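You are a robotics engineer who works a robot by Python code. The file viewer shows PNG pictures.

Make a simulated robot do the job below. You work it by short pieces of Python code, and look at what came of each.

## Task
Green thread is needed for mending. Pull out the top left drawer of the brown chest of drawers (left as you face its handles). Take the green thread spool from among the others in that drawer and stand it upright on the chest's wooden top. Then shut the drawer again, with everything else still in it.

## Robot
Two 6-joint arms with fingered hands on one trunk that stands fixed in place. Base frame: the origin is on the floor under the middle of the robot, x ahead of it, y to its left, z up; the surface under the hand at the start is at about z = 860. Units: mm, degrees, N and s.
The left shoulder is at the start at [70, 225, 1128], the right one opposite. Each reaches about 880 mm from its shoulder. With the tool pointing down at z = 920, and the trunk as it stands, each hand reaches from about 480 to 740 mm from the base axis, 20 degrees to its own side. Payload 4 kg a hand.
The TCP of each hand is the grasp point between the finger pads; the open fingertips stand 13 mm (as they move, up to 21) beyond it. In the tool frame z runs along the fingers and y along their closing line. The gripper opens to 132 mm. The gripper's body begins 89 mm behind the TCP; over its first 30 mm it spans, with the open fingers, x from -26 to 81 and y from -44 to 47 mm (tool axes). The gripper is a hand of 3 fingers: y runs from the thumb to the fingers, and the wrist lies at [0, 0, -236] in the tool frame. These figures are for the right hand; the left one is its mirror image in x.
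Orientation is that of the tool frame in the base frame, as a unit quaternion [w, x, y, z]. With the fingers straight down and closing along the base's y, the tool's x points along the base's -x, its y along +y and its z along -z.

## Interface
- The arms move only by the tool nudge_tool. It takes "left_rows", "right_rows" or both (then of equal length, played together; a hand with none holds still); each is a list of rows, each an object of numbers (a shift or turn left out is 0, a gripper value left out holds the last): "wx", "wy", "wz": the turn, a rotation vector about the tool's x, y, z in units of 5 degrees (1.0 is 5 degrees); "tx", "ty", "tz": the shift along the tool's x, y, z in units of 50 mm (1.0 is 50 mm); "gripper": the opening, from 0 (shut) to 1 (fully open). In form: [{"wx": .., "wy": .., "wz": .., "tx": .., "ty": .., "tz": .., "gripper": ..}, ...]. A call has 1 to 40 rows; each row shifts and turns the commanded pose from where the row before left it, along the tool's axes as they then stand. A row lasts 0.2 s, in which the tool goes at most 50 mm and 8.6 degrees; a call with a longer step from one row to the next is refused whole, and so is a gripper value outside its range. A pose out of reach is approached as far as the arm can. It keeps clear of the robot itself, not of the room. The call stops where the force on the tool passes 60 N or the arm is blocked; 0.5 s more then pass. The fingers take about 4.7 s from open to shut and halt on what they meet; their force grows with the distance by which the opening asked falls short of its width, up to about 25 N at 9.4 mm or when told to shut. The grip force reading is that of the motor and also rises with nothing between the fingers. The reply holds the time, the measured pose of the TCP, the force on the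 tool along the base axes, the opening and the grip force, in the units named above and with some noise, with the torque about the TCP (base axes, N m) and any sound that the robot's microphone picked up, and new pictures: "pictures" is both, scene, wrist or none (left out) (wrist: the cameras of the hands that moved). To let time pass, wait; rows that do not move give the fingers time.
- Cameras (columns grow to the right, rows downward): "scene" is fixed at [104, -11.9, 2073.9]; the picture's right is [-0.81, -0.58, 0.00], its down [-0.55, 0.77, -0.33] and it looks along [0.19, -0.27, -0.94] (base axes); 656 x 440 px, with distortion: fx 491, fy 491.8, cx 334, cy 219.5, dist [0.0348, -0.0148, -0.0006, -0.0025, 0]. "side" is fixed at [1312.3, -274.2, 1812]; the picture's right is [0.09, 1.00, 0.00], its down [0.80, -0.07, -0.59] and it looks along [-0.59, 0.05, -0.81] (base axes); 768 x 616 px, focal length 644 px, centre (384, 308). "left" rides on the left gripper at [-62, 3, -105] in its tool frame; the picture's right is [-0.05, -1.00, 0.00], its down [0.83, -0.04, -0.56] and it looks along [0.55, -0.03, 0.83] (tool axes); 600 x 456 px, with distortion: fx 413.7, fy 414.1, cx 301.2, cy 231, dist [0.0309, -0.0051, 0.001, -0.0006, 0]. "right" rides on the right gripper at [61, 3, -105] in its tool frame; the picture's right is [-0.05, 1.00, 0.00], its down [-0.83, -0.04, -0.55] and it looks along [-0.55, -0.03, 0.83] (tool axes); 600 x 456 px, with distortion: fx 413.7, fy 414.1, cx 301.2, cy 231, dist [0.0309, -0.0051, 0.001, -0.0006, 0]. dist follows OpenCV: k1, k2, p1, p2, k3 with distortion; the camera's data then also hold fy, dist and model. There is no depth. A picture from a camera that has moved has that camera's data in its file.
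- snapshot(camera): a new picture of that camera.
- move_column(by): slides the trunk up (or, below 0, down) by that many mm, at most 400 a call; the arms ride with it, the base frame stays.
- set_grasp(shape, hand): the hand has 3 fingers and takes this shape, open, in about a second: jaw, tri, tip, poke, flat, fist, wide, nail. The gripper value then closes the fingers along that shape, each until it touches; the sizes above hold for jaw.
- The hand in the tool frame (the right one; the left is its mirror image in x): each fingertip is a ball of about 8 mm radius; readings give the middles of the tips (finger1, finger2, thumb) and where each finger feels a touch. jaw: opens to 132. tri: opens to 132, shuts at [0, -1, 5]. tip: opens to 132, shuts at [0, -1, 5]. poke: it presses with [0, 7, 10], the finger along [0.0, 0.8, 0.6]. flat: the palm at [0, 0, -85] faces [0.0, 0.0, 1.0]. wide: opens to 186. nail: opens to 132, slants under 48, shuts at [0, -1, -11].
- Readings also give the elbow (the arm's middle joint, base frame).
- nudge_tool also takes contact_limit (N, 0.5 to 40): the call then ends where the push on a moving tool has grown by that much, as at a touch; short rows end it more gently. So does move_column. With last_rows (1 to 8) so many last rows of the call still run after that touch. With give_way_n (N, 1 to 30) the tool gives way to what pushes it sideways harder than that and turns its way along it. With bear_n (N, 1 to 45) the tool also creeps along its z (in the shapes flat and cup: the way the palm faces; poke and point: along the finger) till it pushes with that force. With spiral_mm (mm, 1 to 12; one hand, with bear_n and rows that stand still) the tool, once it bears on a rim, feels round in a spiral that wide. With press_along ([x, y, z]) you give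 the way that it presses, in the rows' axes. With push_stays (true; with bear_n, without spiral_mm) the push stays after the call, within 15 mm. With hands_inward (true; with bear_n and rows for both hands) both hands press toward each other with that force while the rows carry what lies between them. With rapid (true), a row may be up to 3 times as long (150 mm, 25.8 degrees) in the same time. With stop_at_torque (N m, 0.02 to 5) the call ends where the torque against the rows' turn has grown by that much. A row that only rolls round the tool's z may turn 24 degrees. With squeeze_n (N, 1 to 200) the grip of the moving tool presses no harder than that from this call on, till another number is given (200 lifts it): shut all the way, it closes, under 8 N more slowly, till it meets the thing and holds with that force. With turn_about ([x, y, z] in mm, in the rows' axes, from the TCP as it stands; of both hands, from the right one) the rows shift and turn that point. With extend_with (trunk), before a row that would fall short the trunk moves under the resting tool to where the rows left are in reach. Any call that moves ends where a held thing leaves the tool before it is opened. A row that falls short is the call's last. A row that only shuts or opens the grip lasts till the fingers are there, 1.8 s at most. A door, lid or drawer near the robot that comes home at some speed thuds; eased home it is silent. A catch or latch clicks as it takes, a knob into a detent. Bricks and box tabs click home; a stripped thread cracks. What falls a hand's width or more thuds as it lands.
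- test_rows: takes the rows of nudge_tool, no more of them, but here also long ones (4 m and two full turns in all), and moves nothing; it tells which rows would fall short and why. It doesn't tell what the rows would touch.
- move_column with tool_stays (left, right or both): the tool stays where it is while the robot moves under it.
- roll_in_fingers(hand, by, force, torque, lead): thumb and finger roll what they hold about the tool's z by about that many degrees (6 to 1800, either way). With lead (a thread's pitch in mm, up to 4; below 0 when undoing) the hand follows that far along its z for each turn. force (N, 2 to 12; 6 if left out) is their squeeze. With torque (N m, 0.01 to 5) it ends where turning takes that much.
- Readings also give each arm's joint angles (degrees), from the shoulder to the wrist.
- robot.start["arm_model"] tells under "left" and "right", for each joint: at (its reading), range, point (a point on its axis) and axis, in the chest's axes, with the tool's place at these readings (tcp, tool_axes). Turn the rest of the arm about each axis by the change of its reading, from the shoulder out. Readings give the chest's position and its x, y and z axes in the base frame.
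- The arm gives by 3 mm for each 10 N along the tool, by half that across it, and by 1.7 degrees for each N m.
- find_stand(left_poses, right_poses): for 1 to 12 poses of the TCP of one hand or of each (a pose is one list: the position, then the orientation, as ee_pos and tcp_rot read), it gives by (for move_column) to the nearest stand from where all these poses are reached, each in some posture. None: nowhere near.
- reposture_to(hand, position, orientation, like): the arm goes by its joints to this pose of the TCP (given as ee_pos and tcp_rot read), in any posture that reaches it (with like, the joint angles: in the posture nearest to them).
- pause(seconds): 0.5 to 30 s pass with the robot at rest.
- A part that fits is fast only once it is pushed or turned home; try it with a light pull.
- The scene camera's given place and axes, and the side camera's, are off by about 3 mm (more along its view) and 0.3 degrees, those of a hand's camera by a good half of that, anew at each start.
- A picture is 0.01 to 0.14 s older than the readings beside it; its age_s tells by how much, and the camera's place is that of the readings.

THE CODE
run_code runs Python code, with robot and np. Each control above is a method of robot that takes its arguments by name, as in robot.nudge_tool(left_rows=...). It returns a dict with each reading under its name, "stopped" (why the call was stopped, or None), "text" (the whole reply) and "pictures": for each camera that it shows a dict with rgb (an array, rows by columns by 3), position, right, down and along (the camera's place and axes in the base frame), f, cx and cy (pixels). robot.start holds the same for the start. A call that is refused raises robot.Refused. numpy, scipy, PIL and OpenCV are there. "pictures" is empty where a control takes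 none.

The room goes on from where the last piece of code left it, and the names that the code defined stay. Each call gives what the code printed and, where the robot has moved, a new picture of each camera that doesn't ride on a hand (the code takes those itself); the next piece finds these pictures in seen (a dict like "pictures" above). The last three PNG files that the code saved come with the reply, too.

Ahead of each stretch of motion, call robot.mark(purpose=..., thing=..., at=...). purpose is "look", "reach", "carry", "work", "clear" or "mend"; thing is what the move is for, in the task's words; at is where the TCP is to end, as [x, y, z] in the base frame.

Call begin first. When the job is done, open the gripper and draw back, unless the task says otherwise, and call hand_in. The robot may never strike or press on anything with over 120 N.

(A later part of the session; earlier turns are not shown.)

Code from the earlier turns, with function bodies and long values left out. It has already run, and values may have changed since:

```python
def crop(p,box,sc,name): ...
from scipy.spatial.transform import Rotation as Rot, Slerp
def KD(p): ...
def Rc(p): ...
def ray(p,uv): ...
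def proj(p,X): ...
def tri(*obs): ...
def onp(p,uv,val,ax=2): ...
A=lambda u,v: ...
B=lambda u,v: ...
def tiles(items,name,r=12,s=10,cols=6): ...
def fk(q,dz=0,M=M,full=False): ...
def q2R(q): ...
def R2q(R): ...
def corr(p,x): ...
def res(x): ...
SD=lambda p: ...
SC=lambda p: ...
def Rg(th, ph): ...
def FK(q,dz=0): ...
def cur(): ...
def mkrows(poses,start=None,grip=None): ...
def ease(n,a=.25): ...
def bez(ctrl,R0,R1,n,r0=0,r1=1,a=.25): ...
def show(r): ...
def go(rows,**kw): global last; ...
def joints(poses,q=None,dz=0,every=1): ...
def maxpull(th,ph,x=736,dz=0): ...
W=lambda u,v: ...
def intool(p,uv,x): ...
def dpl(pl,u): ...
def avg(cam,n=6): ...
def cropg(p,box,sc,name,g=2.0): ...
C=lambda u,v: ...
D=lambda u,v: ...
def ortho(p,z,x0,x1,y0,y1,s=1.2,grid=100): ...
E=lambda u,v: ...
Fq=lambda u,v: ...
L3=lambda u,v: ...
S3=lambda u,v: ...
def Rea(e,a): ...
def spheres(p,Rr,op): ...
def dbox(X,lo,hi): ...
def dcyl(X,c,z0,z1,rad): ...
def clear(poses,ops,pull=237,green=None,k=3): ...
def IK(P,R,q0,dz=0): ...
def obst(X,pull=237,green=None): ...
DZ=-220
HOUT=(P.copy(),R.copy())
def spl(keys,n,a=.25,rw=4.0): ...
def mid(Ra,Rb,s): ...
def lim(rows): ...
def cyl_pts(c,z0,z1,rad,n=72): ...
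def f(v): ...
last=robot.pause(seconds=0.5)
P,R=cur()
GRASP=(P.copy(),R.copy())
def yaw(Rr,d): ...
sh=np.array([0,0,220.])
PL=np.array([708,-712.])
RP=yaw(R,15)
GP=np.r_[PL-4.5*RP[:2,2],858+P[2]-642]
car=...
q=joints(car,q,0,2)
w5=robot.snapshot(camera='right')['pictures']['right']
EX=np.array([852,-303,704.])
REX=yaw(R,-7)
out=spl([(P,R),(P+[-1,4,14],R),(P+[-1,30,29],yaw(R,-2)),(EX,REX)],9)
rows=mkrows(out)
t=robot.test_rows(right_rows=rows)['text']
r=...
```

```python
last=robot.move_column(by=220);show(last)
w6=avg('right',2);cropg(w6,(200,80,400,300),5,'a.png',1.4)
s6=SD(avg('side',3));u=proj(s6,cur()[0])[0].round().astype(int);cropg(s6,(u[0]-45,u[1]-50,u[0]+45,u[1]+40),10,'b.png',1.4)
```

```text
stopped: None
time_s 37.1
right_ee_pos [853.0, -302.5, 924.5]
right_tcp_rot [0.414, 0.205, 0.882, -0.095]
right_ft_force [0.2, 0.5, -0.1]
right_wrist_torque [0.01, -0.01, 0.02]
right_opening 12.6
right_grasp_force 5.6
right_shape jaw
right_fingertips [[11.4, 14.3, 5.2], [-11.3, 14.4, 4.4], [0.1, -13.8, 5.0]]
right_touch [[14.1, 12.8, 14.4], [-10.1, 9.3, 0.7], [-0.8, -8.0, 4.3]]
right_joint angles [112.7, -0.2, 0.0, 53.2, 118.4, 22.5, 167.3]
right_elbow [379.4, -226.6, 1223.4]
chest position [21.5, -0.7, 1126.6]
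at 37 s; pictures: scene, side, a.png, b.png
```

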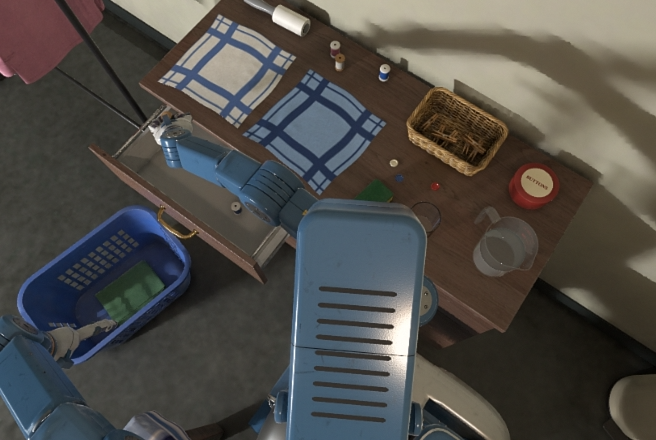

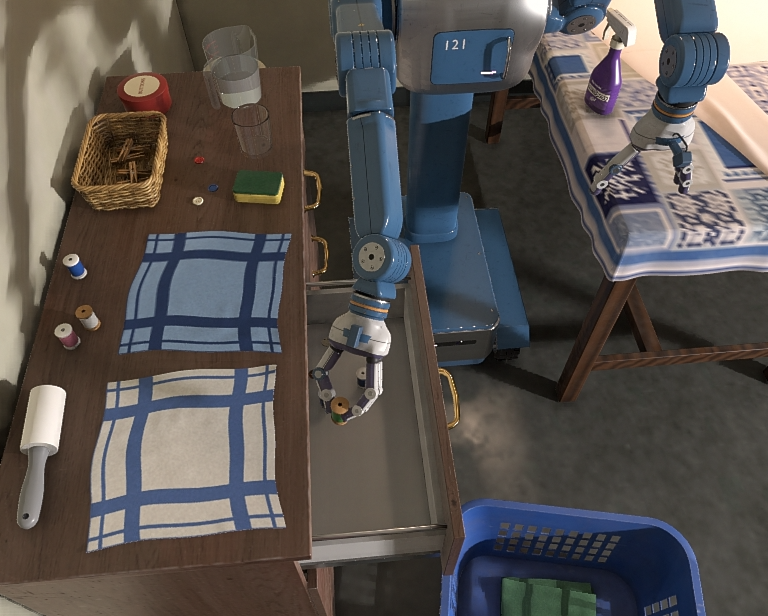

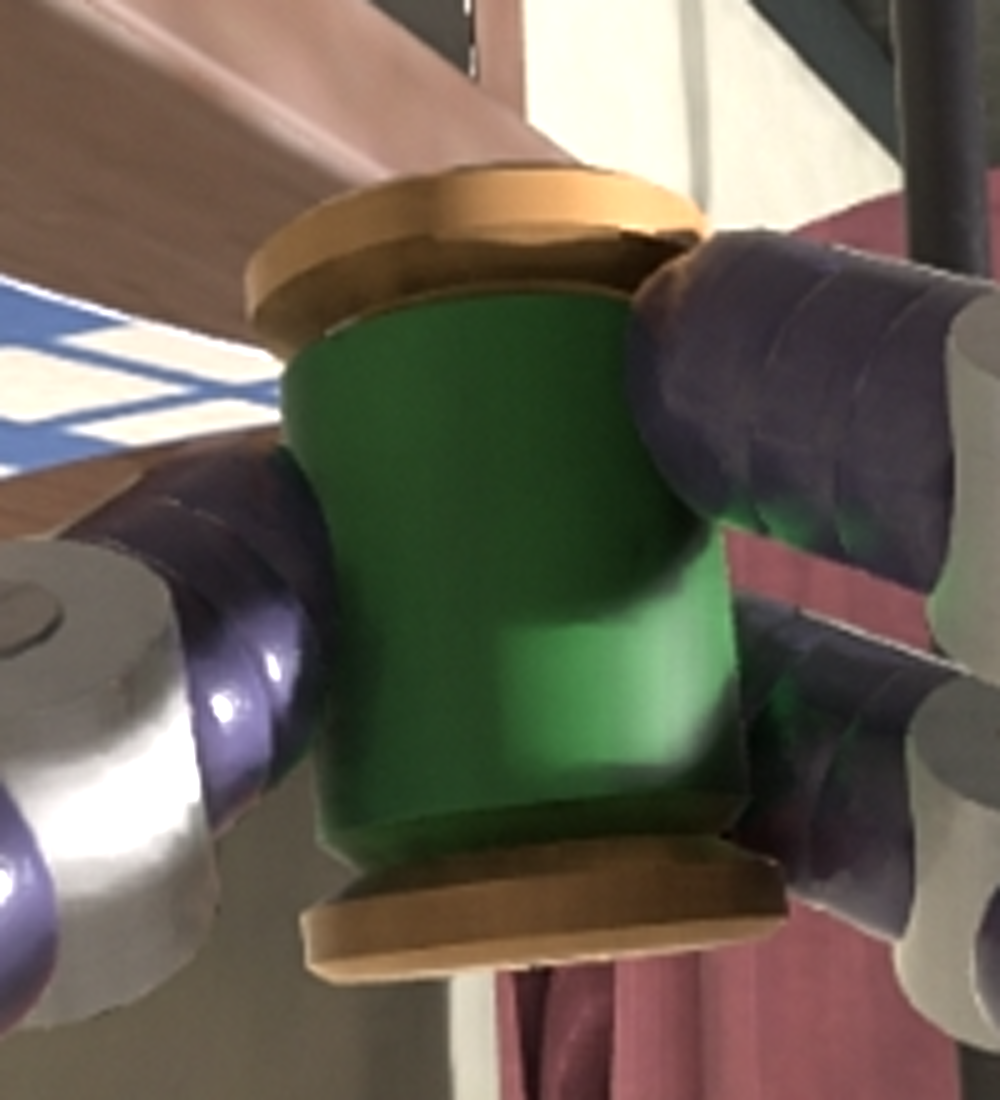

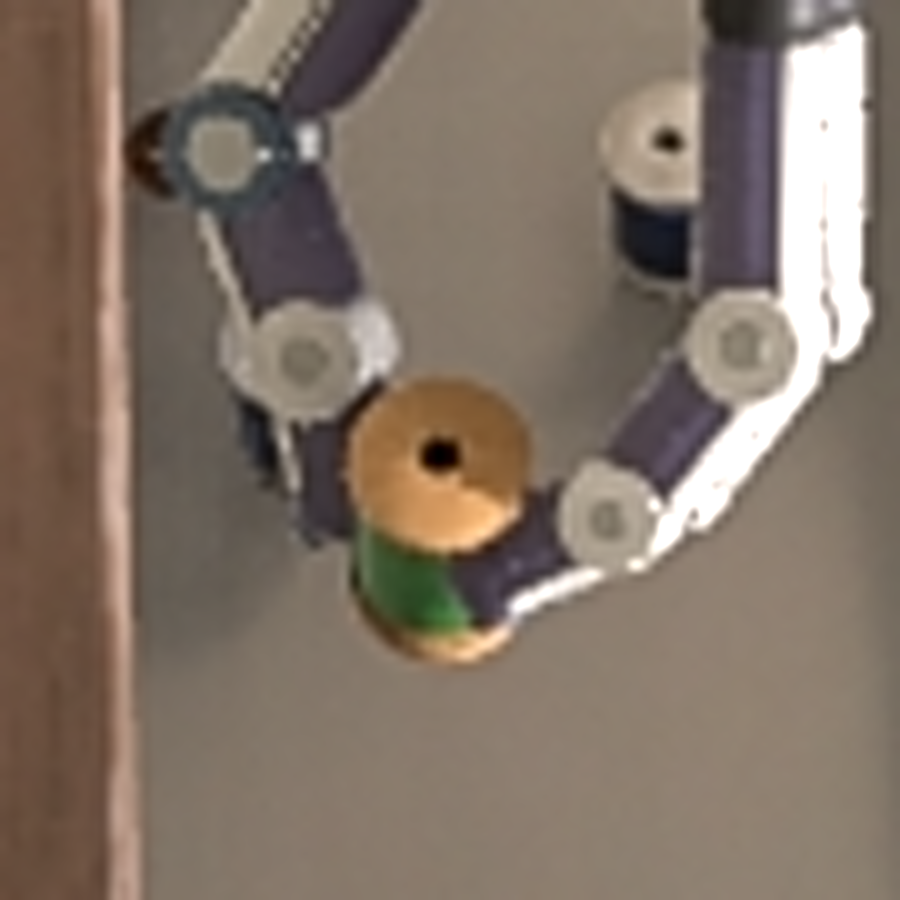

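```python
R0=GRASP[1];RP=yaw(R0,17);fwp=np.r_[RP[:2,2],0];fwp/=np.linalg.norm(fwp)
RP=Rot.from_rotvec(fwp*np.radians(3)).as_matrix()@RP
PL=np.array([709,-715.]);GP=np.r_[PL-4.5*RP[:2,2],883]
car=spl([cur(),(np.array([824,-480,936.]),yaw(R0,2)),(np.array([754,-645,928.]),mid(yaw(R0,2),RP,.68)),(GP+[2,5,22],RP),(GP+[0,0,8],RP)],19)
joints(car+[(GP,RP)],None,0,2);clear(car[14:]+[(GP,RP)],[20]*5+[40],k=4)
rows=mkrows(car);t=robot.test_rows(right_rows=mkrows(car+[(GP-[0,0,4],RP)]))['text'];print(t,lim(rows))
if t.startswith('every'):
    r=go(rows,pictures='wrist');w7=r['pictures']['right'];cropg(w7,(0,0,600,456),2,'a.png',1.3)
```

```text
0 [ 853. -306.  925.] [113.   0.   0.  53. 119.  23. 167.] 0.0
2 [ 851. -333.  928.] [113.   2.   0.  53. 118.  23. 166.] 0.0
4 [ 844. -386.  932.] [113.   7.   0.  53. 117.  22. 164.] 0.0
6 [ 831. -449.  936.] [114.  13.   0.  52. 116.  22. 162.] 0.0
8 [ 815. -512.  936.] [113.  19.   0.  51. 116.  22. 159.] 0.0
10 [ 792. -571.  934.] [114.  25.   0.  50. 115.  21. 158.] 0.0
12 [ 763. -628.  930.] [114.  30.   0.  49. 114.  20. 157.] 0.0
14 [ 730. -679.  921.] [114.  36.   0.  50. 110.  19. 159.] 0.0
16 [ 708. -708.  904.] [113.  39.   0.  49. 109.  18. 161.] 0.0
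18 [ 707. -712.  891.] [110.  39.   0.  47. 110.  17. 160.] 0.0
19 [ 707. -712.  883.] [109.  39.   0.  47. 110.  16. 161.] 0.0
0 [ 730. -679.  921.] 20 top/fing:41 roller/thumb:50 carcass/fing:62 twhite/thumb:65
1 [ 716. -696.  914.] 20 top/fing:33 twhite/thumb:43 roller/fing:45 tpink/thumb:49
2 [ 708. -708.  904.] 20 top/fing:24 twhite/thumb:27 tpink/thumb:33 roller/fing:35
3 [ 707. -712.  894.] 20 top/fing:14 twhite/thumb:19 tpink/thumb:27 roller/fing:32
4 [ 707. -712.  891.] 20 top/fing:11 twhite/thumb:17 tpink/thumb:25 roller/fing:32
5 [ 707. -712.  883.] 40 top/fing:3 twhite/thumb:10 tpink/thumb:20 carcass/fing:24
every row is in reach
right fingertips at the last pose, as now bent (base frame): [[716.0, -700.0, 869.0], [724.0, -713.0, 887.0], [698.0, -725.0, 877.0]] (np.float64(32.17872700387259), np.float64(2.1049114469712333))
time_s: 41.9
right_ee_pos: [705.6, -713.6, 893.2]
right_tcp_rot: [0.397, 0.395, 0.814, -0.154]
right_ft_force: [-0.1, -0.6, -0.1]
right_wrist_torque: [0.03, -0.02, 0.02]
right_opening: 11.2
right_grasp_force: 6.3
right_shape: jaw
right_fingertips: [[11.5, 13.8, 4.5], [-11.8, 13.7, 5.2], [1.4, -15.0, 3.3]]
right_touch: [[14.7, 13.2, 13.5], [-10.6, 7.1, 2.5], [0.1, -7.7, 4.4]]
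right_joint angles: [110.8, 39.3, 0.0, 47.2, 112.3, 16.4, 157.8]
right_elbow: [314.0, -429.0, 1188.3]
right joints allow a turn about the tool's z of: [20.0, -320.0]
trunk travel left (down, up): [-661.0, 179.0]
chest position: [21.0, -0.7, 1126.6]
chest axes: [[0.9998, 0.0, -0.0191], [0.0, 1.0, 0.0001], [0.0191, -0.0001, 0.9998]]
at 42 s; pictures: scene, side, a.png
```

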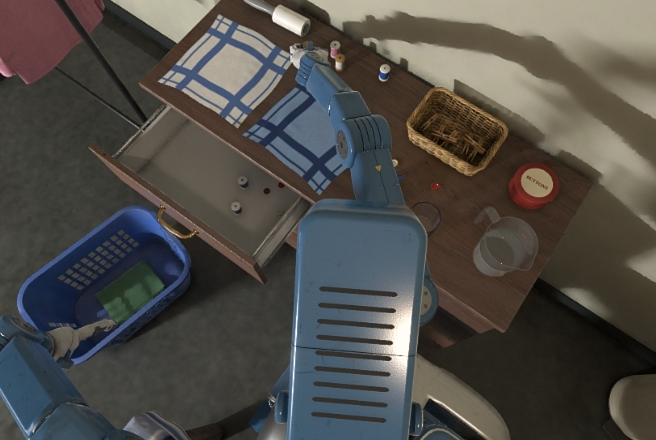

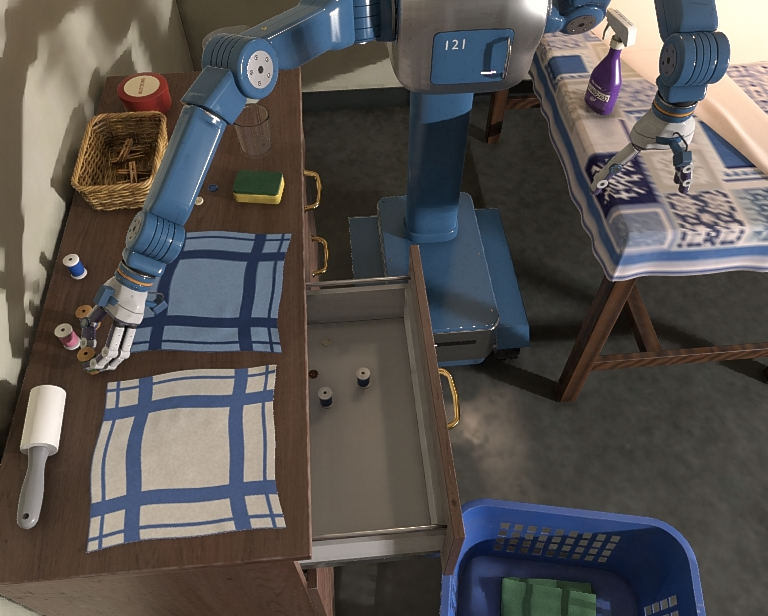

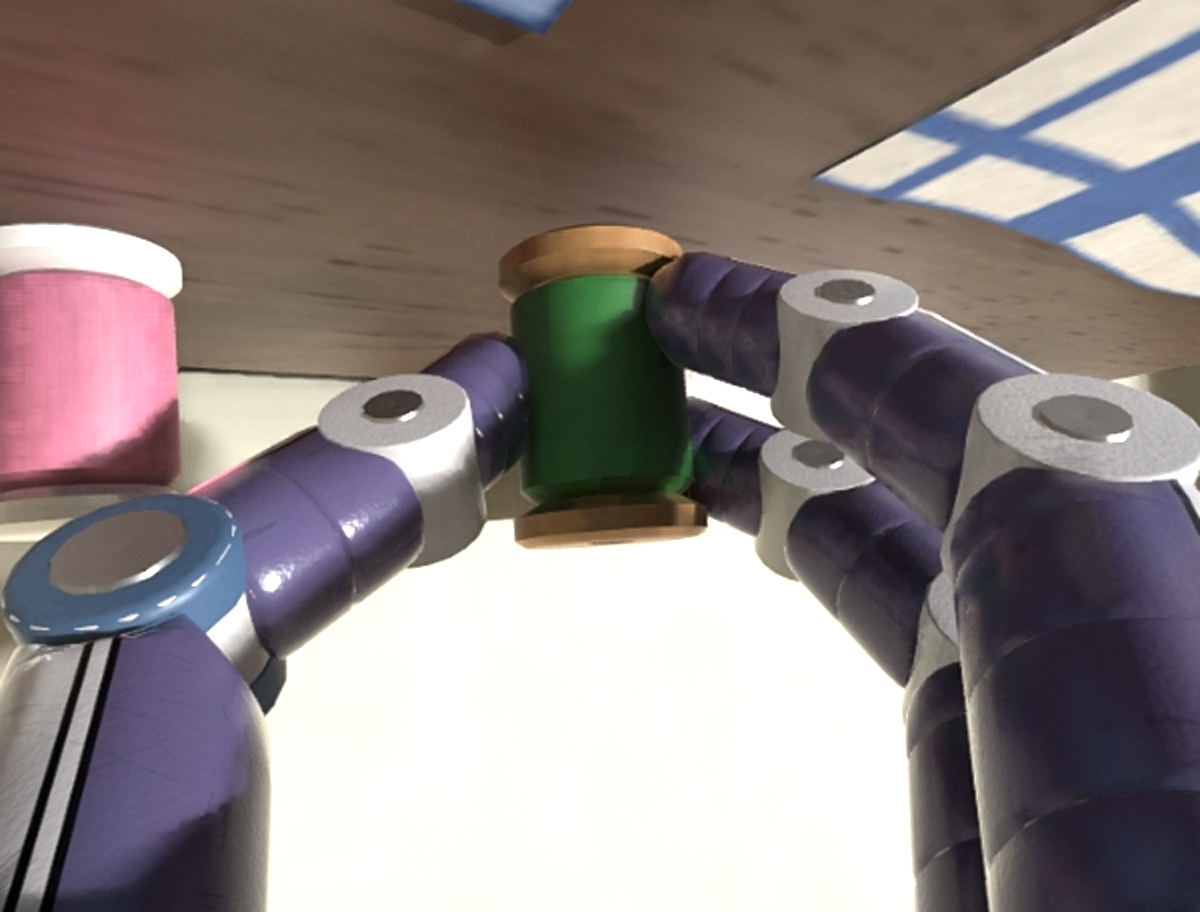

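```python
P,R=cur();print('cloth corners',onp(w7,W(812,178),861),onp(w7,W(545,35),861))
R1=Rot.from_rotvec(fwp*np.radians(-1.5)).as_matrix()@R
zs=[3,6,7.5,9,10,11,12,13,14,15]
rows=mkrows([(P+[min(1,z/6)*1.0,0,-z],mid(R,R1,min(1,z/6))) for z in zs])
r=go(rows,contact_limit=2,pictures='wrist');w8=r['pictures']['right'];cropg(w8,(0,0,600,456),2,'a.png',1.3)
```

```text
cloth corners [ 732.55 -691.93  861.  ] [ 677.71 -683.26  861.  ]
time_s: 43.8
right_ee_pos: [706.4, -713.2, 883.4]
right_tcp_rot: [0.393, 0.392, 0.816, -0.164]
right_ft_force: [0.8, -0.8, 0.1]
right_wrist_torque: [0.03, 0.01, 0.0]
right_opening: 12.3
right_grasp_force: 5.7
right_shape: jaw
right_fingertips: [[11.8, 14.9, 5.5], [-12.2, 14.5, 5.0], [-0.6, -13.2, 3.9]]
right_touch: [[13.5, 13.0, 14.2], [-9.7, 10.5, 1.6], [-0.1, -7.9, 3.8]]
right_joint angles: [108.3, 38.4, 0.0, 45.1, 113.9, 16.8, 157.1]
right_elbow: [319.3, -422.7, 1179.7]
right joints allow a turn about the tool's z of: [20.0, -320.0]
trunk travel left (down, up): [-661.0, 179.0]
chest position: [21.6, 0.4, 1127.9]
chest axes: [[0.9998, 0.0, -0.019], [0.0, 1.0, -0.0001], [0.019, 0.0001, 0.9998]]
stopped in row 7 (right hand): the force on the tool changed by as much as was asked; the commanded pose now lies on the row's line, as far along as the tool got
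at 44 s; pictures: scene, side, a.png
```

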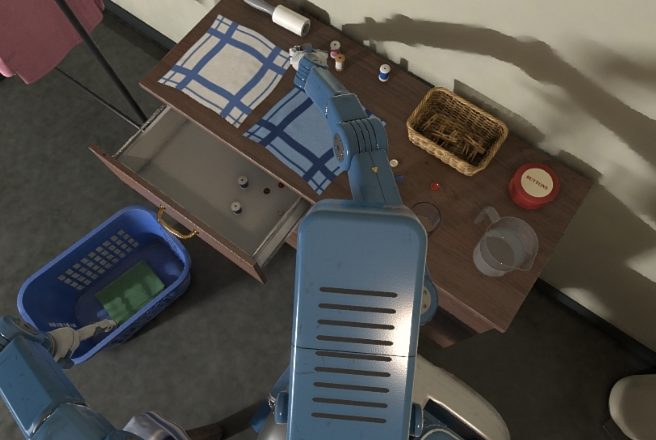

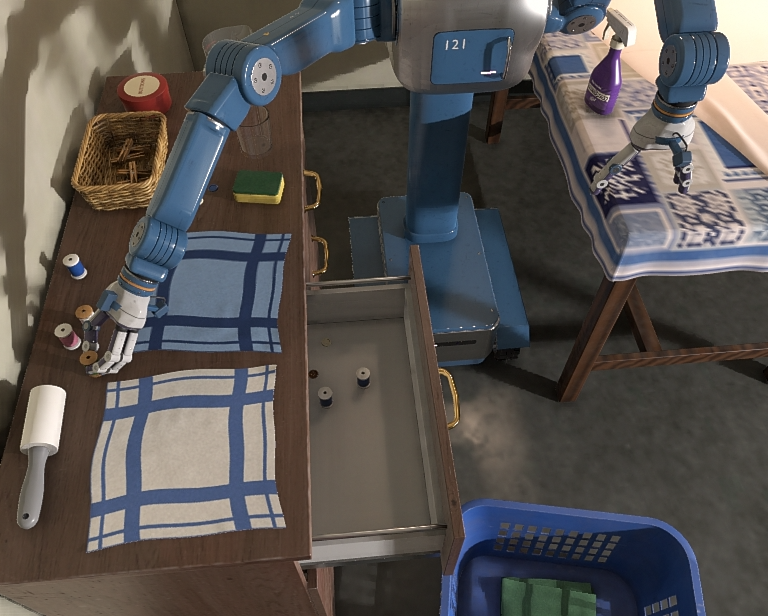

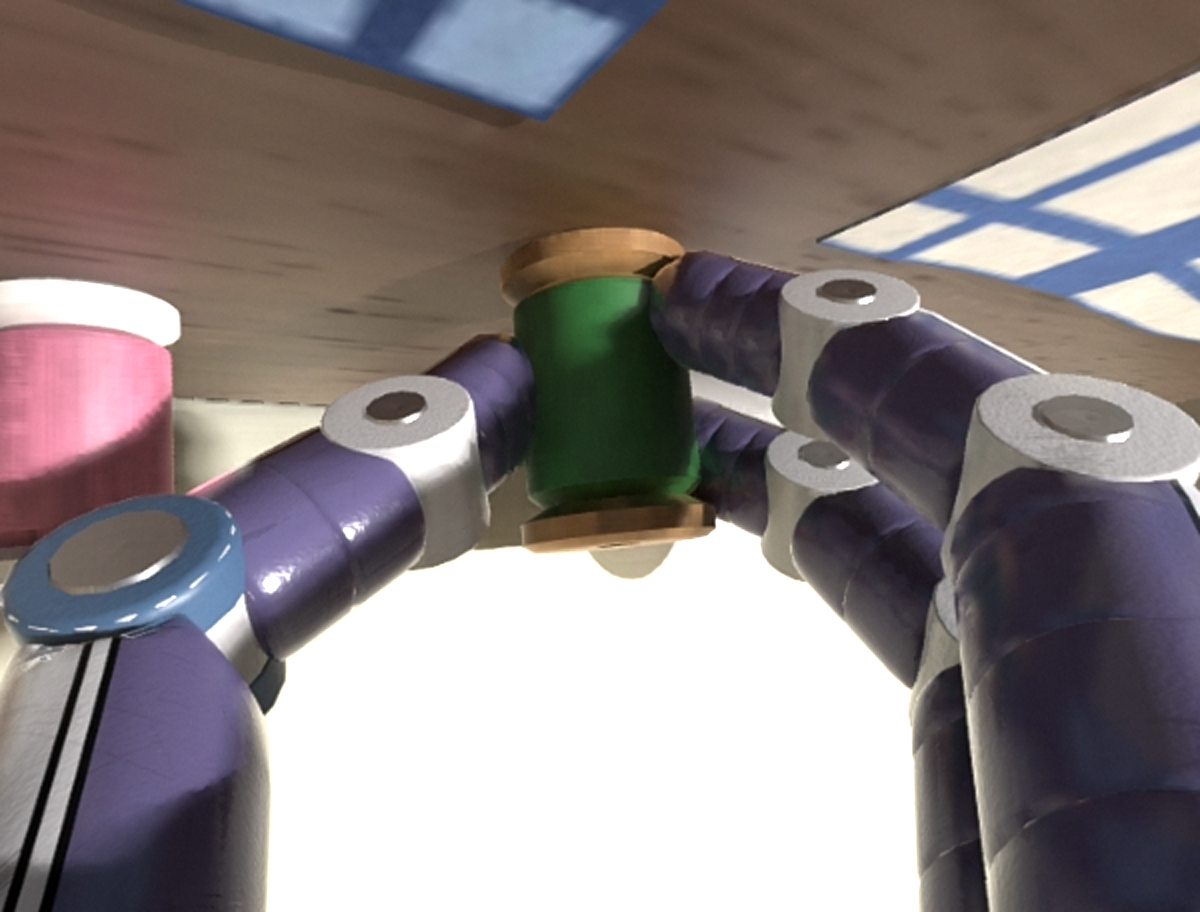

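```python
P,R=cur();PLACED=(P.copy(),R.copy())
RET=P-22*fwp+[0,0,48]
robot.mark(purpose='clear',thing='green thread spool',at=RET.round().tolist())
r=go([dict(gripper=42/132)],pictures='wrist');w9=r['pictures']['right'];cropg(w9,(0,0,600,456),2,'a.png',1.3)
```

```text
time_s: 45.0
right_ee_pos: [706.7, -714.1, 882.9]
right_tcp_rot: [0.392, 0.392, 0.816, -0.163]
right_ft_force: [0.2, -0.3, 0.4]
right_mean force: [0.14, 0.02, 0.57]
right_wrist_torque: [-0.03, -0.02, 0.03]
right_opening: 41.2
right_grasp_force: 0.0
right_shape: jaw
right_fingertips: [[12.0, 28.9, 5.5], [-11.5, 28.4, 4.6], [0.1, -30.3, 4.0]]
right_joint angles: [108.2, 38.4, 0.0, 45.0, 114.2, 16.8, 156.7]
right_elbow: [319.4, -426.3, 1177.2]
right joints allow a turn about the tool's z of: [20.0, -320.0]
trunk travel left (down, up): [-661.0, 179.0]
chest position: [21.7, 0.2, 1127.9]
chest axes: [[0.9998, 0.0, -0.0192], [0.0, 1.0, 0.0001], [0.0192, -0.0001, 0.9998]]
at 45 s; pictures: scene, side, a.png
```

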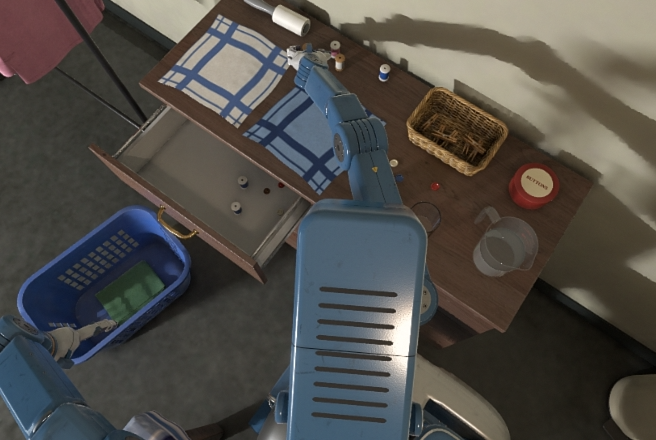

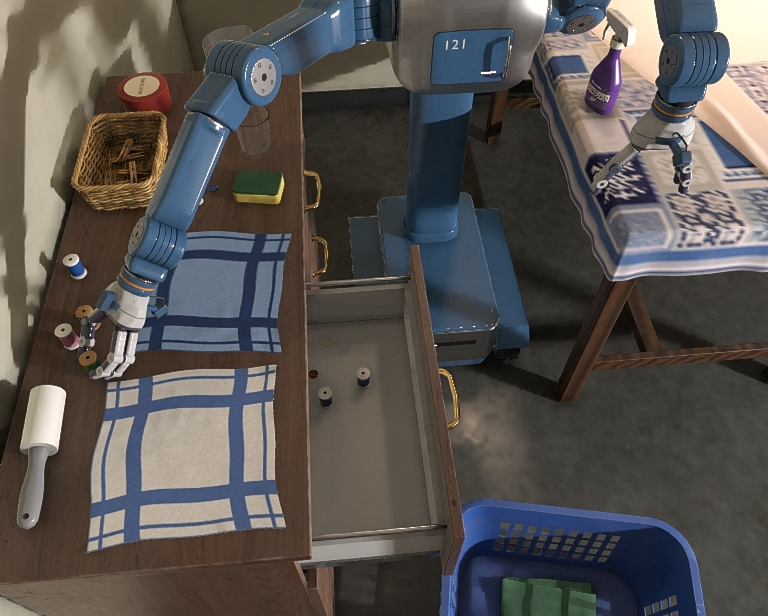

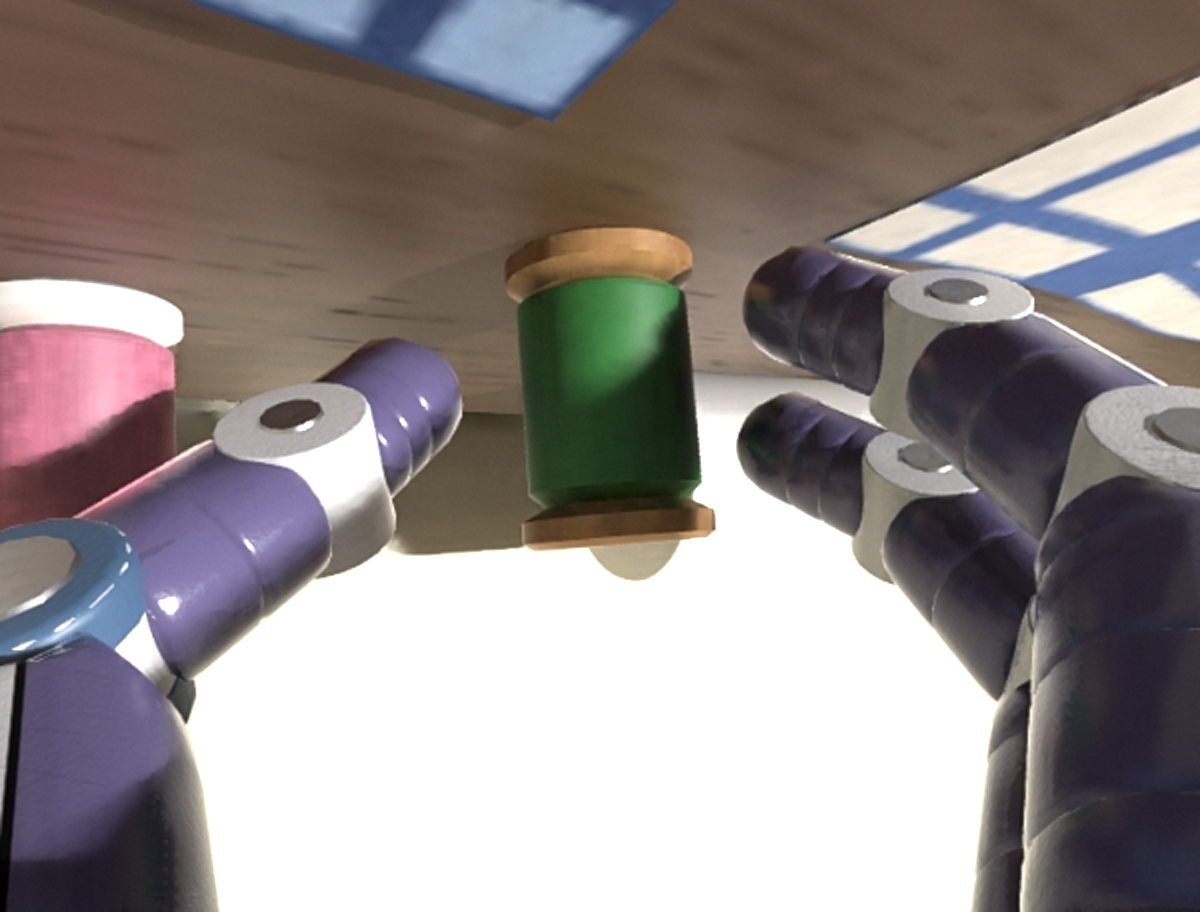

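```python
P,R=cur();HP=HOUT[0]
s9=SD(seen['side']);cropg(s9,(420,350,480,440),10,'a.png',1.2)
print(proj(s9,[742,-332.2+238,719.5]))
RU=Rg(25,30)
first=[(P+(-12*fwp+[0,0,44])*s,R) for s in (.08,.3,.62,1)]
keys=[first[-1],(P-24*fwp+[8,8,62],mid(R,RU,.05)),(np.array([775,-540,955.]),mid(R,RU,.35)),(np.array([805,-340,945.]),mid(R,RU,.65)),(np.array([803,-165,912.]),mid(R,RU,.92)),
      (HP+[55,3,150],RU),(HP+[35,10,85],Rg(25.5,29)),(HP+[15,8,38],Rg(26.5,28.5))]
def ease(n,a=.25,v0=0):
    t=(np.arange(n)+.5)/n; v=np.minimum(1,np.minimum(v0+t/a,(1-t)/a)); s=np.cumsum(v); return s/s[-1]
ease.__defaults__=(.25,.45);back=first+spl(keys,26,a=.2);ease.__defaults__=(.25,0)
ops=[41]*6+[36,30]+[26]*22
clear(back,ops,pull=238,green=[709,-717,859],k=2);joints(back,None,0,3)
rows=mkrows(back,grip=[42/132]*6+[26/132]*24);print(robot.test_rows(right_rows=rows)['text'],lim(rows))
```

```text
[[453.53 397.39]]
0 [ 706. -713.  886.] 41 top/fing:6 green/thumb:7
1 [ 704. -711.  896.] 41 green/thumb:7 twhite/thumb:15
2 [ 702. -708.  910.] 41 green/thumb:8 twhite/thumb:25
3 [ 699. -705.  927.] 41 green/fing:17 tpink/thumb:36
4 [ 699. -694.  941.] 41 green/thumb:30 tpink/thumb:52
5 [ 702. -671.  948.] 41 green/thumb:39 top/fing:66
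6 [ 716. -644.  951.] 36 green/thumb:52 top/fing:69
7 [ 735. -615.  953.] 30 top/fing:70 green/thumb:76
8 [ 754. -587.  954.] 26 top/fing:71 carcass/fing:92
9 [ 770. -556.  955.] 26 top/fing:71 carcass/fing:92
10 [ 779. -523.  955.] 26 top/fing:71 carcass/fing:92
11 [ 787. -490.  954.] 26 top/fing:69 carcass/fing:90
12 [ 793. -456.  953.] 26 top/fing:68 carcass/fing:89
13 [ 799. -421.  951.] 26 top/fing:65 carcass/fing:86
14 [ 803. -387.  949.] 26 top/fing:63 carcass/fing:86
15 [ 805. -352.  946.] 26 top/fing:64 carcass/fing:95
16 [ 805. -318.  943.] 26 top/fing:80 carcass/thumb:109
17 [ 805. -284.  939.] 26 top/thumb:90 front/fing:120
18 [ 805. -250.  933.] 26 front/fing:96 top/thumb:109
19 [ 804. -216.  926.] 26 front/fing:74 top/thumb:132
20 [ 803. -182.  917.] 26 front/fing:58 top/thumb:159
21 [ 802. -149.  906.] 26 front/fing:44 handle/fing:150
22 [ 797. -118.  889.] 26 front/fing:37 handle/fing:136
23 [789. -94. 864.] 26 front/thumb:29 handle/fing:114
24 [779. -87. 829.] 26 front/thumb:14 handle/fing:81
25 [770. -85. 799.] 26 front/thumb:9 handle/fing:53
26 [761. -85. 776.] 26 front/thumb:5 handle/fing:32
27 [754. -86. 760.] 26 front/thumb:5 handle/fing:19
28 [750. -87. 751.] 26 front/thumb:4 handle/fing:12
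29 [748. -87. 748.] 26 front/thumb:4 handle/fing:10
0 [ 706. -713.  886.] [109.  39.   0.  46. 113.  17. 158.] 0.0
3 [ 699. -705.  927.] [119.  40.   0.  54. 103.  20. 163.] 0.0
6 [ 716. -644.  951.] [125.  36.   0.  62.  99.  24. 161.] 0.0
9 [ 770. -556.  955.] [121.  24.   0.  57. 115.  27. 148.] 0.0
12 [ 793. -456.  953.] [120.  14.   0.  59. 121.  30. 144.] 0.0
15 [ 805. -352.  946.] [119.   3.   0.  59. 128.  33. 139.] 0.0
18 [ 805. -250.  933.] [118.  -8.   0.  56. 137.  38. 132.] 0.0
21 [ 802. -149.  906.] [111. -17.   0.  45. 143.  45. 126.] 0.0
24 [779. -87. 829.] [101. -23.   0.  39. 139.  47. 131.] 0.0
27 [754. -86. 760.] [ 94. -23.   0.  39. 132.  45. 139.] 2.0
28 [750. -87. 751.] [ 93. -23.   0.  40. 131.  44. 140.] 2.6
29 [748. -87. 748.] [ 93. -23.   0.  40. 130.  44. 141.] 2.7
right hand would fall short: row 25 (row 25: the arm is stretched; short by 12.0 mm and 0.0 degrees; another posture of the arm reaches the last pose; with extend_with the robot looks for a place from which the rows are in reach)
right fingertips at the last pose, as now bent (base frame): [[743.0, -69.0, 713.0], [764.0, -63.0, 724.0], [753.0, -118.0, 747.0]] (np.float64(36.38506727869696), np.float64(3.5071617667948014))
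at 45 s; pictures: scene, side, a.png
```

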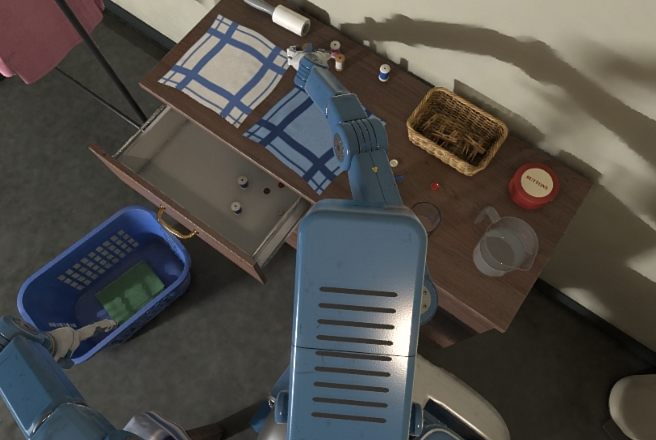

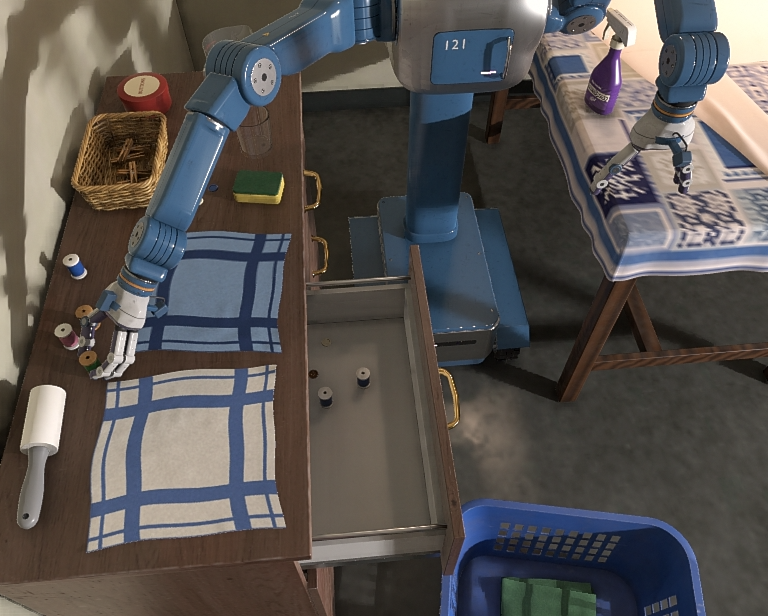

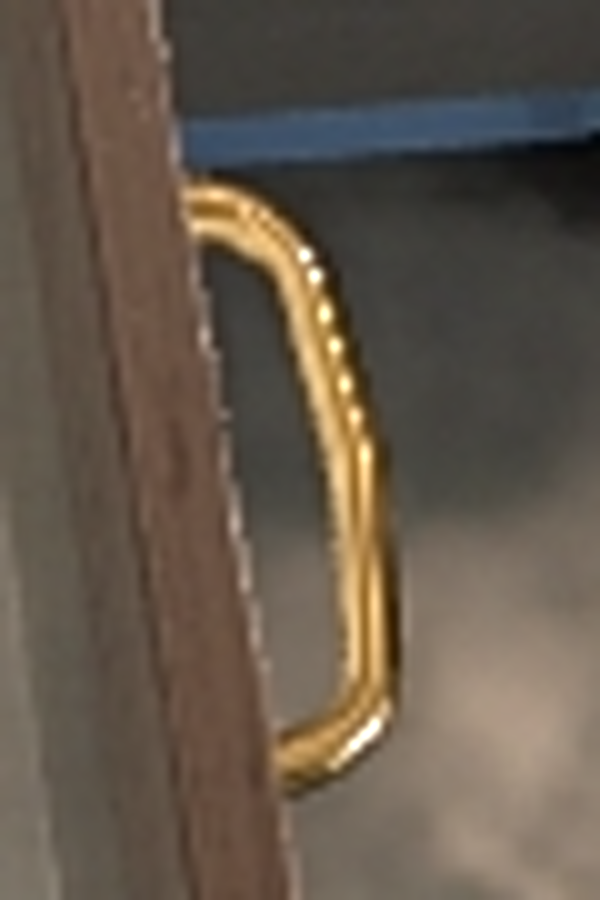

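```python
RU=Rg(23,31)
keys=[first[-1],(P-24*fwp+[8,8,62],mid(R,RU,.05)),(np.array([775,-540,955.]),mid(R,RU,.35)),(np.array([805,-340,945.]),mid(R,RU,.65)),(np.array([803,-165,912.]),mid(R,RU,.92)),
      (HP+[52,6,150],RU),(HP+[33,12,85],Rg(24.5,30)),(HP+[15,9,38],Rg(26,29))]
ease.__defaults__=(.25,.45);back=first+spl(keys,27,a=.22);ease.__defaults__=(.25,0)
clear(back[20:],26,pull=240,k=2)
rows=mkrows(back,grip=[42/132]*6+[26/132]*25);t=robot.test_rows(right_rows=rows)['text'];print(t,lim(rows))
if t.startswith('every'):
    r=go(rows[:4])
    if not r['stopped']:
        robot.mark(purpose='reach',thing='top left drawer handle',at=[737,-91,712])
        r=go(rows[4:],pictures='wrist');w10=r['pictures']['right'];cropg(w10,(0,0,600,456),2,'a.png',1.2);print(back[-1][0])
```

```text
0 [ 804. -196.  921.] 26 front/fing:65 top/thumb:147
1 [ 803. -163.  911.] 26 front/fing:50 handle/fing:156
2 [ 799. -131.  898.] 26 front/fing:39 handle/fing:143
3 [ 792. -102.  879.] 26 front/thumb:40 handle/fing:128
4 [782. -87. 850.] 26 front/thumb:20 handle/fing:101
5 [773. -84. 818.] 26 front/thumb:11 handle/fing:71
6 [765. -83. 792.] 26 front/thumb:6 handle/fing:47
7 [758. -84. 773.] 26 front/thumb:4 handle/fing:29
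8 [753. -85. 759.] 26 front/thumb:3 handle/fing:17
9 [749. -86. 751.] 26 front/thumb:3 handle/fing:11
10 [748. -86. 748.] 26 front/thumb:3 handle/fing:10
every row is in reach
right fingertips at the last pose, as now bent (base frame): [[744.0, -68.0, 713.0], [764.0, -62.0, 724.0], [753.0, -117.0, 746.0]] (np.float64(35.14761250284226), np.float64(3.254287479674631))
time_s: 46.4
right_ee_pos: [697.2, -703.9, 925.0]
right_tcp_rot: [0.394, 0.389, 0.816, -0.167]
right_ft_force: [-0.3, 0.5, 1.0]
right_wrist_torque: [-0.01, -0.01, 0.0]
right_opening: 41.4
right_grasp_force: 0.1
right_shape: jaw
right_fingertips: [[12.0, 28.9, 5.5], [-11.5, 28.4, 4.6], [0.1, -30.3, 4.0]]
right_joint angles: [119.1, 40.2, 0.0, 55.0, 99.1, 20.3, 166.0]
right_elbow: [302.5, -432.4, 1219.9]
right joints allow a turn about the tool's z of: [10.0, -330.0]
trunk travel left (down, up): [-661.0, 179.0]
chest position: [22.1, 0.0, 1127.9]
chest axes: [[0.9998, 0.0, -0.0195], [0.0, 1.0, 0.0002], [0.0195, -0.0002, 0.9998]]
time_s: 52.3
right_ee_pos: [752.1, -89.2, 734.8]
right_tcp_rot: [0.241, -0.054, 0.941, -0.233]
right_ft_force: [-1.0, 0.0, -0.2]
right_wrist_torque: [0.01, 0.03, -0.02]
right_opening: 24.9
right_grasp_force: 0.0
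right_shape: jaw
right_fingertips: [[12.3, 20.8, 4.8], [-11.8, 20.2, 6.4], [-0.1, -22.8, 3.4]]
right_joint angles: [88.6, -22.8, 0.0, 34.3, 127.6, 46.9, 141.1]
right_elbow: [365.1, -98.2, 1089.6]
right joints allow a turn about the tool's z of: [0.0, 0.0]
trunk travel left (down, up): [-661.0, 179.0]
chest position: [21.7, 0.3, 1127.9]
chest axes: [[0.9998, 0.0, -0.0192], [0.0, 1.0, 0.0], [0.0192, 0.0, 0.9998]]
[748.3 -86.3 747.8]
at 52 s; pictures: scene, side, a.png
```

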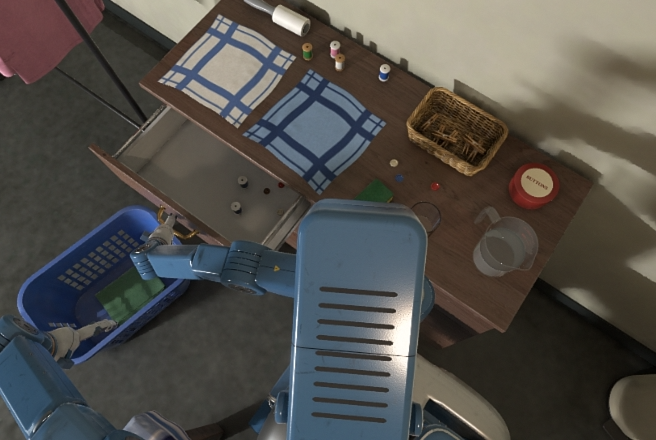

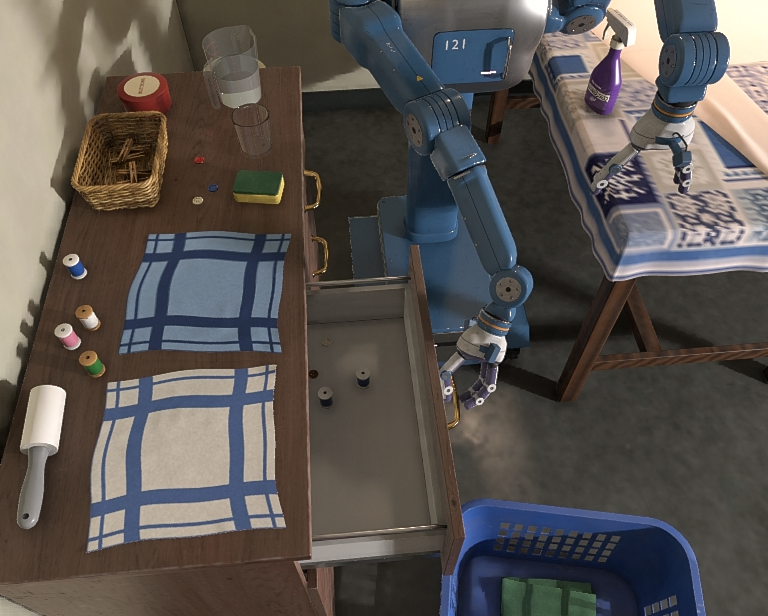

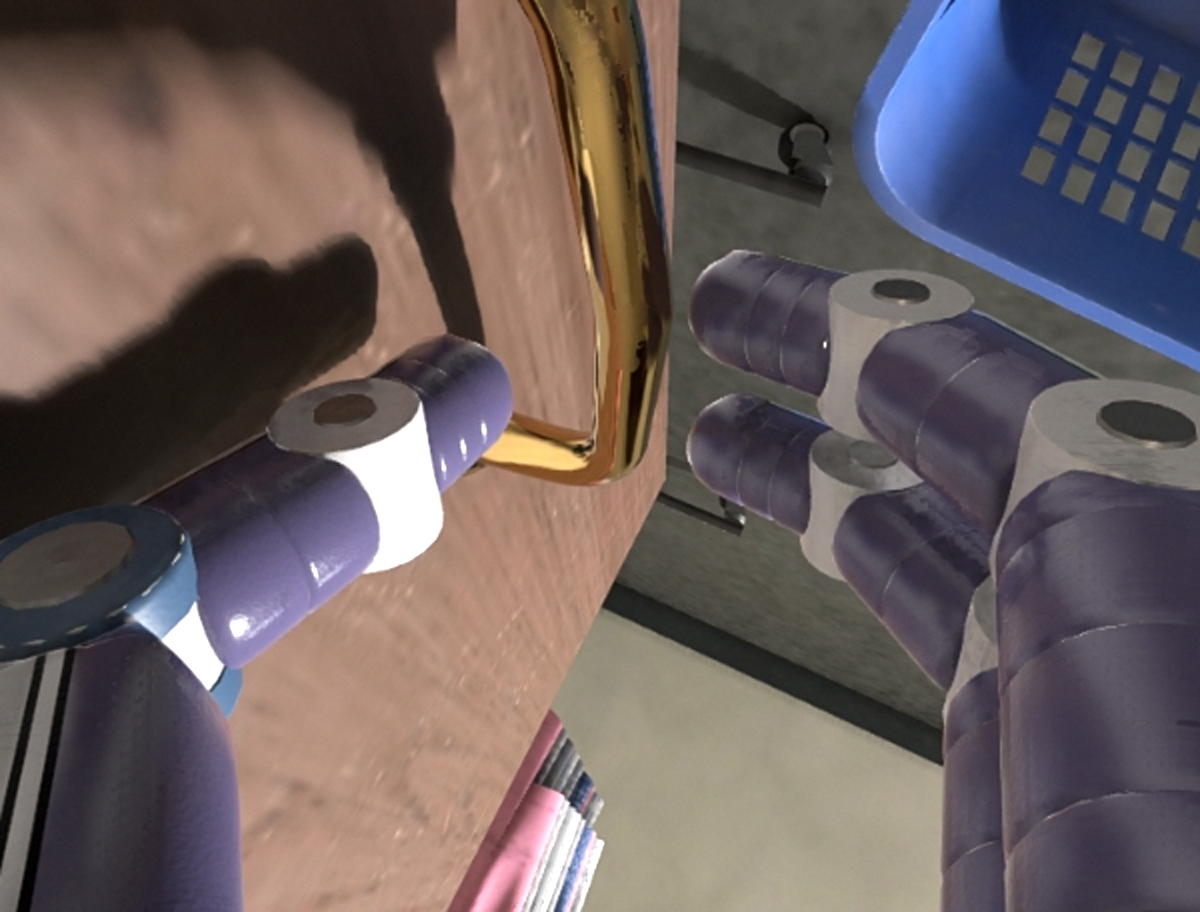

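```python
P,R=cur();T=np.array([741,-91,717.5]);RT=Rg(28,28.5)
rows=mkrows(bez([P,T],R,RT,4));print(robot.test_rows(right_rows=rows)['text'])
r=go(rows,contact_limit=8)
if not r['stopped']:
    r=go([dict(gripper=0)]*4,squeeze_n=20,pictures='wrist');cropg(r['pictures']['right'],(0,0,600,456),2,'a.png',1.2)
```

```text
every row is in reach
right fingertips at the last pose, as now bent (base frame): [[732.0, -76.0, 700.0], [754.0, -71.0, 709.0], [742.0, -111.0, 725.0]]
time_s: 54.4
right_ee_pos: [741.1, -90.4, 718.1]
right_tcp_rot: [0.243, -0.06, 0.94, -0.23]
right_ft_force: [0.6, -0.3, -1.1]
right_wrist_torque: [0.01, 0.0, -0.02]
right_opening: 24.9
right_grasp_force: 0.1
right_shape: jaw
right_fingertips: [[12.3, 20.8, 4.8], [-11.8, 20.2, 6.4], [-0.1, -22.8, 3.4]]
right_joint angles: [88.9, -23.0, 0.0, 38.4, 124.8, 44.2, 144.8]
right_elbow: [367.6, -100.8, 1093.1]
right joints allow a turn about the tool's z of: [30.0, -300.0]
trunk travel left (down, up): [-661.0, 179.0]
chest position: [21.8, 0.2, 1127.9]
chest axes: [[0.9998, 0.0, -0.0192], [0.0, 1.0, 0.0], [0.0192, 0.0, 0.9998]]
time_s: 56.5
right_ee_pos: [741.6, -92.3, 714.1]
right_tcp_rot: [0.239, -0.061, 0.942, -0.229]
right_ft_force: [1.2, -3.5, -1.5]
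right_mean force: [0.37, -1.68, -0.19]
right_wrist_torque: [-0.02, 0.13, 0.04]
right_opening: 0.0
right_grasp_force: 19.6
right_shape: jaw
right_fingertips: [[12.3, 1.2, 2.2], [-11.5, 7.0, 5.4], [-0.4, -4.0, 1.5]]
right_touch: [-, [-13.3, 4.3, 0.9], [1.0, -1.4, -2.7]]
right_joint angles: [88.5, -22.7, 0.0, 38.0, 125.0, 44.2, 144.3]
right_elbow: [365.5, -99.7, 1089.8]
right joints allow a turn about the tool's z of: [30.0, -300.0]
trunk travel left (down, up): [-661.0, 179.0]
chest position: [24.1, -1.5, 1127.8]
chest axes: [[0.9998, 0.0, -0.0205], [0.0, 1.0, 0.0007], [0.0205, -0.0007, 0.9998]]
at 57 s; pictures: scene, side, a.png
```

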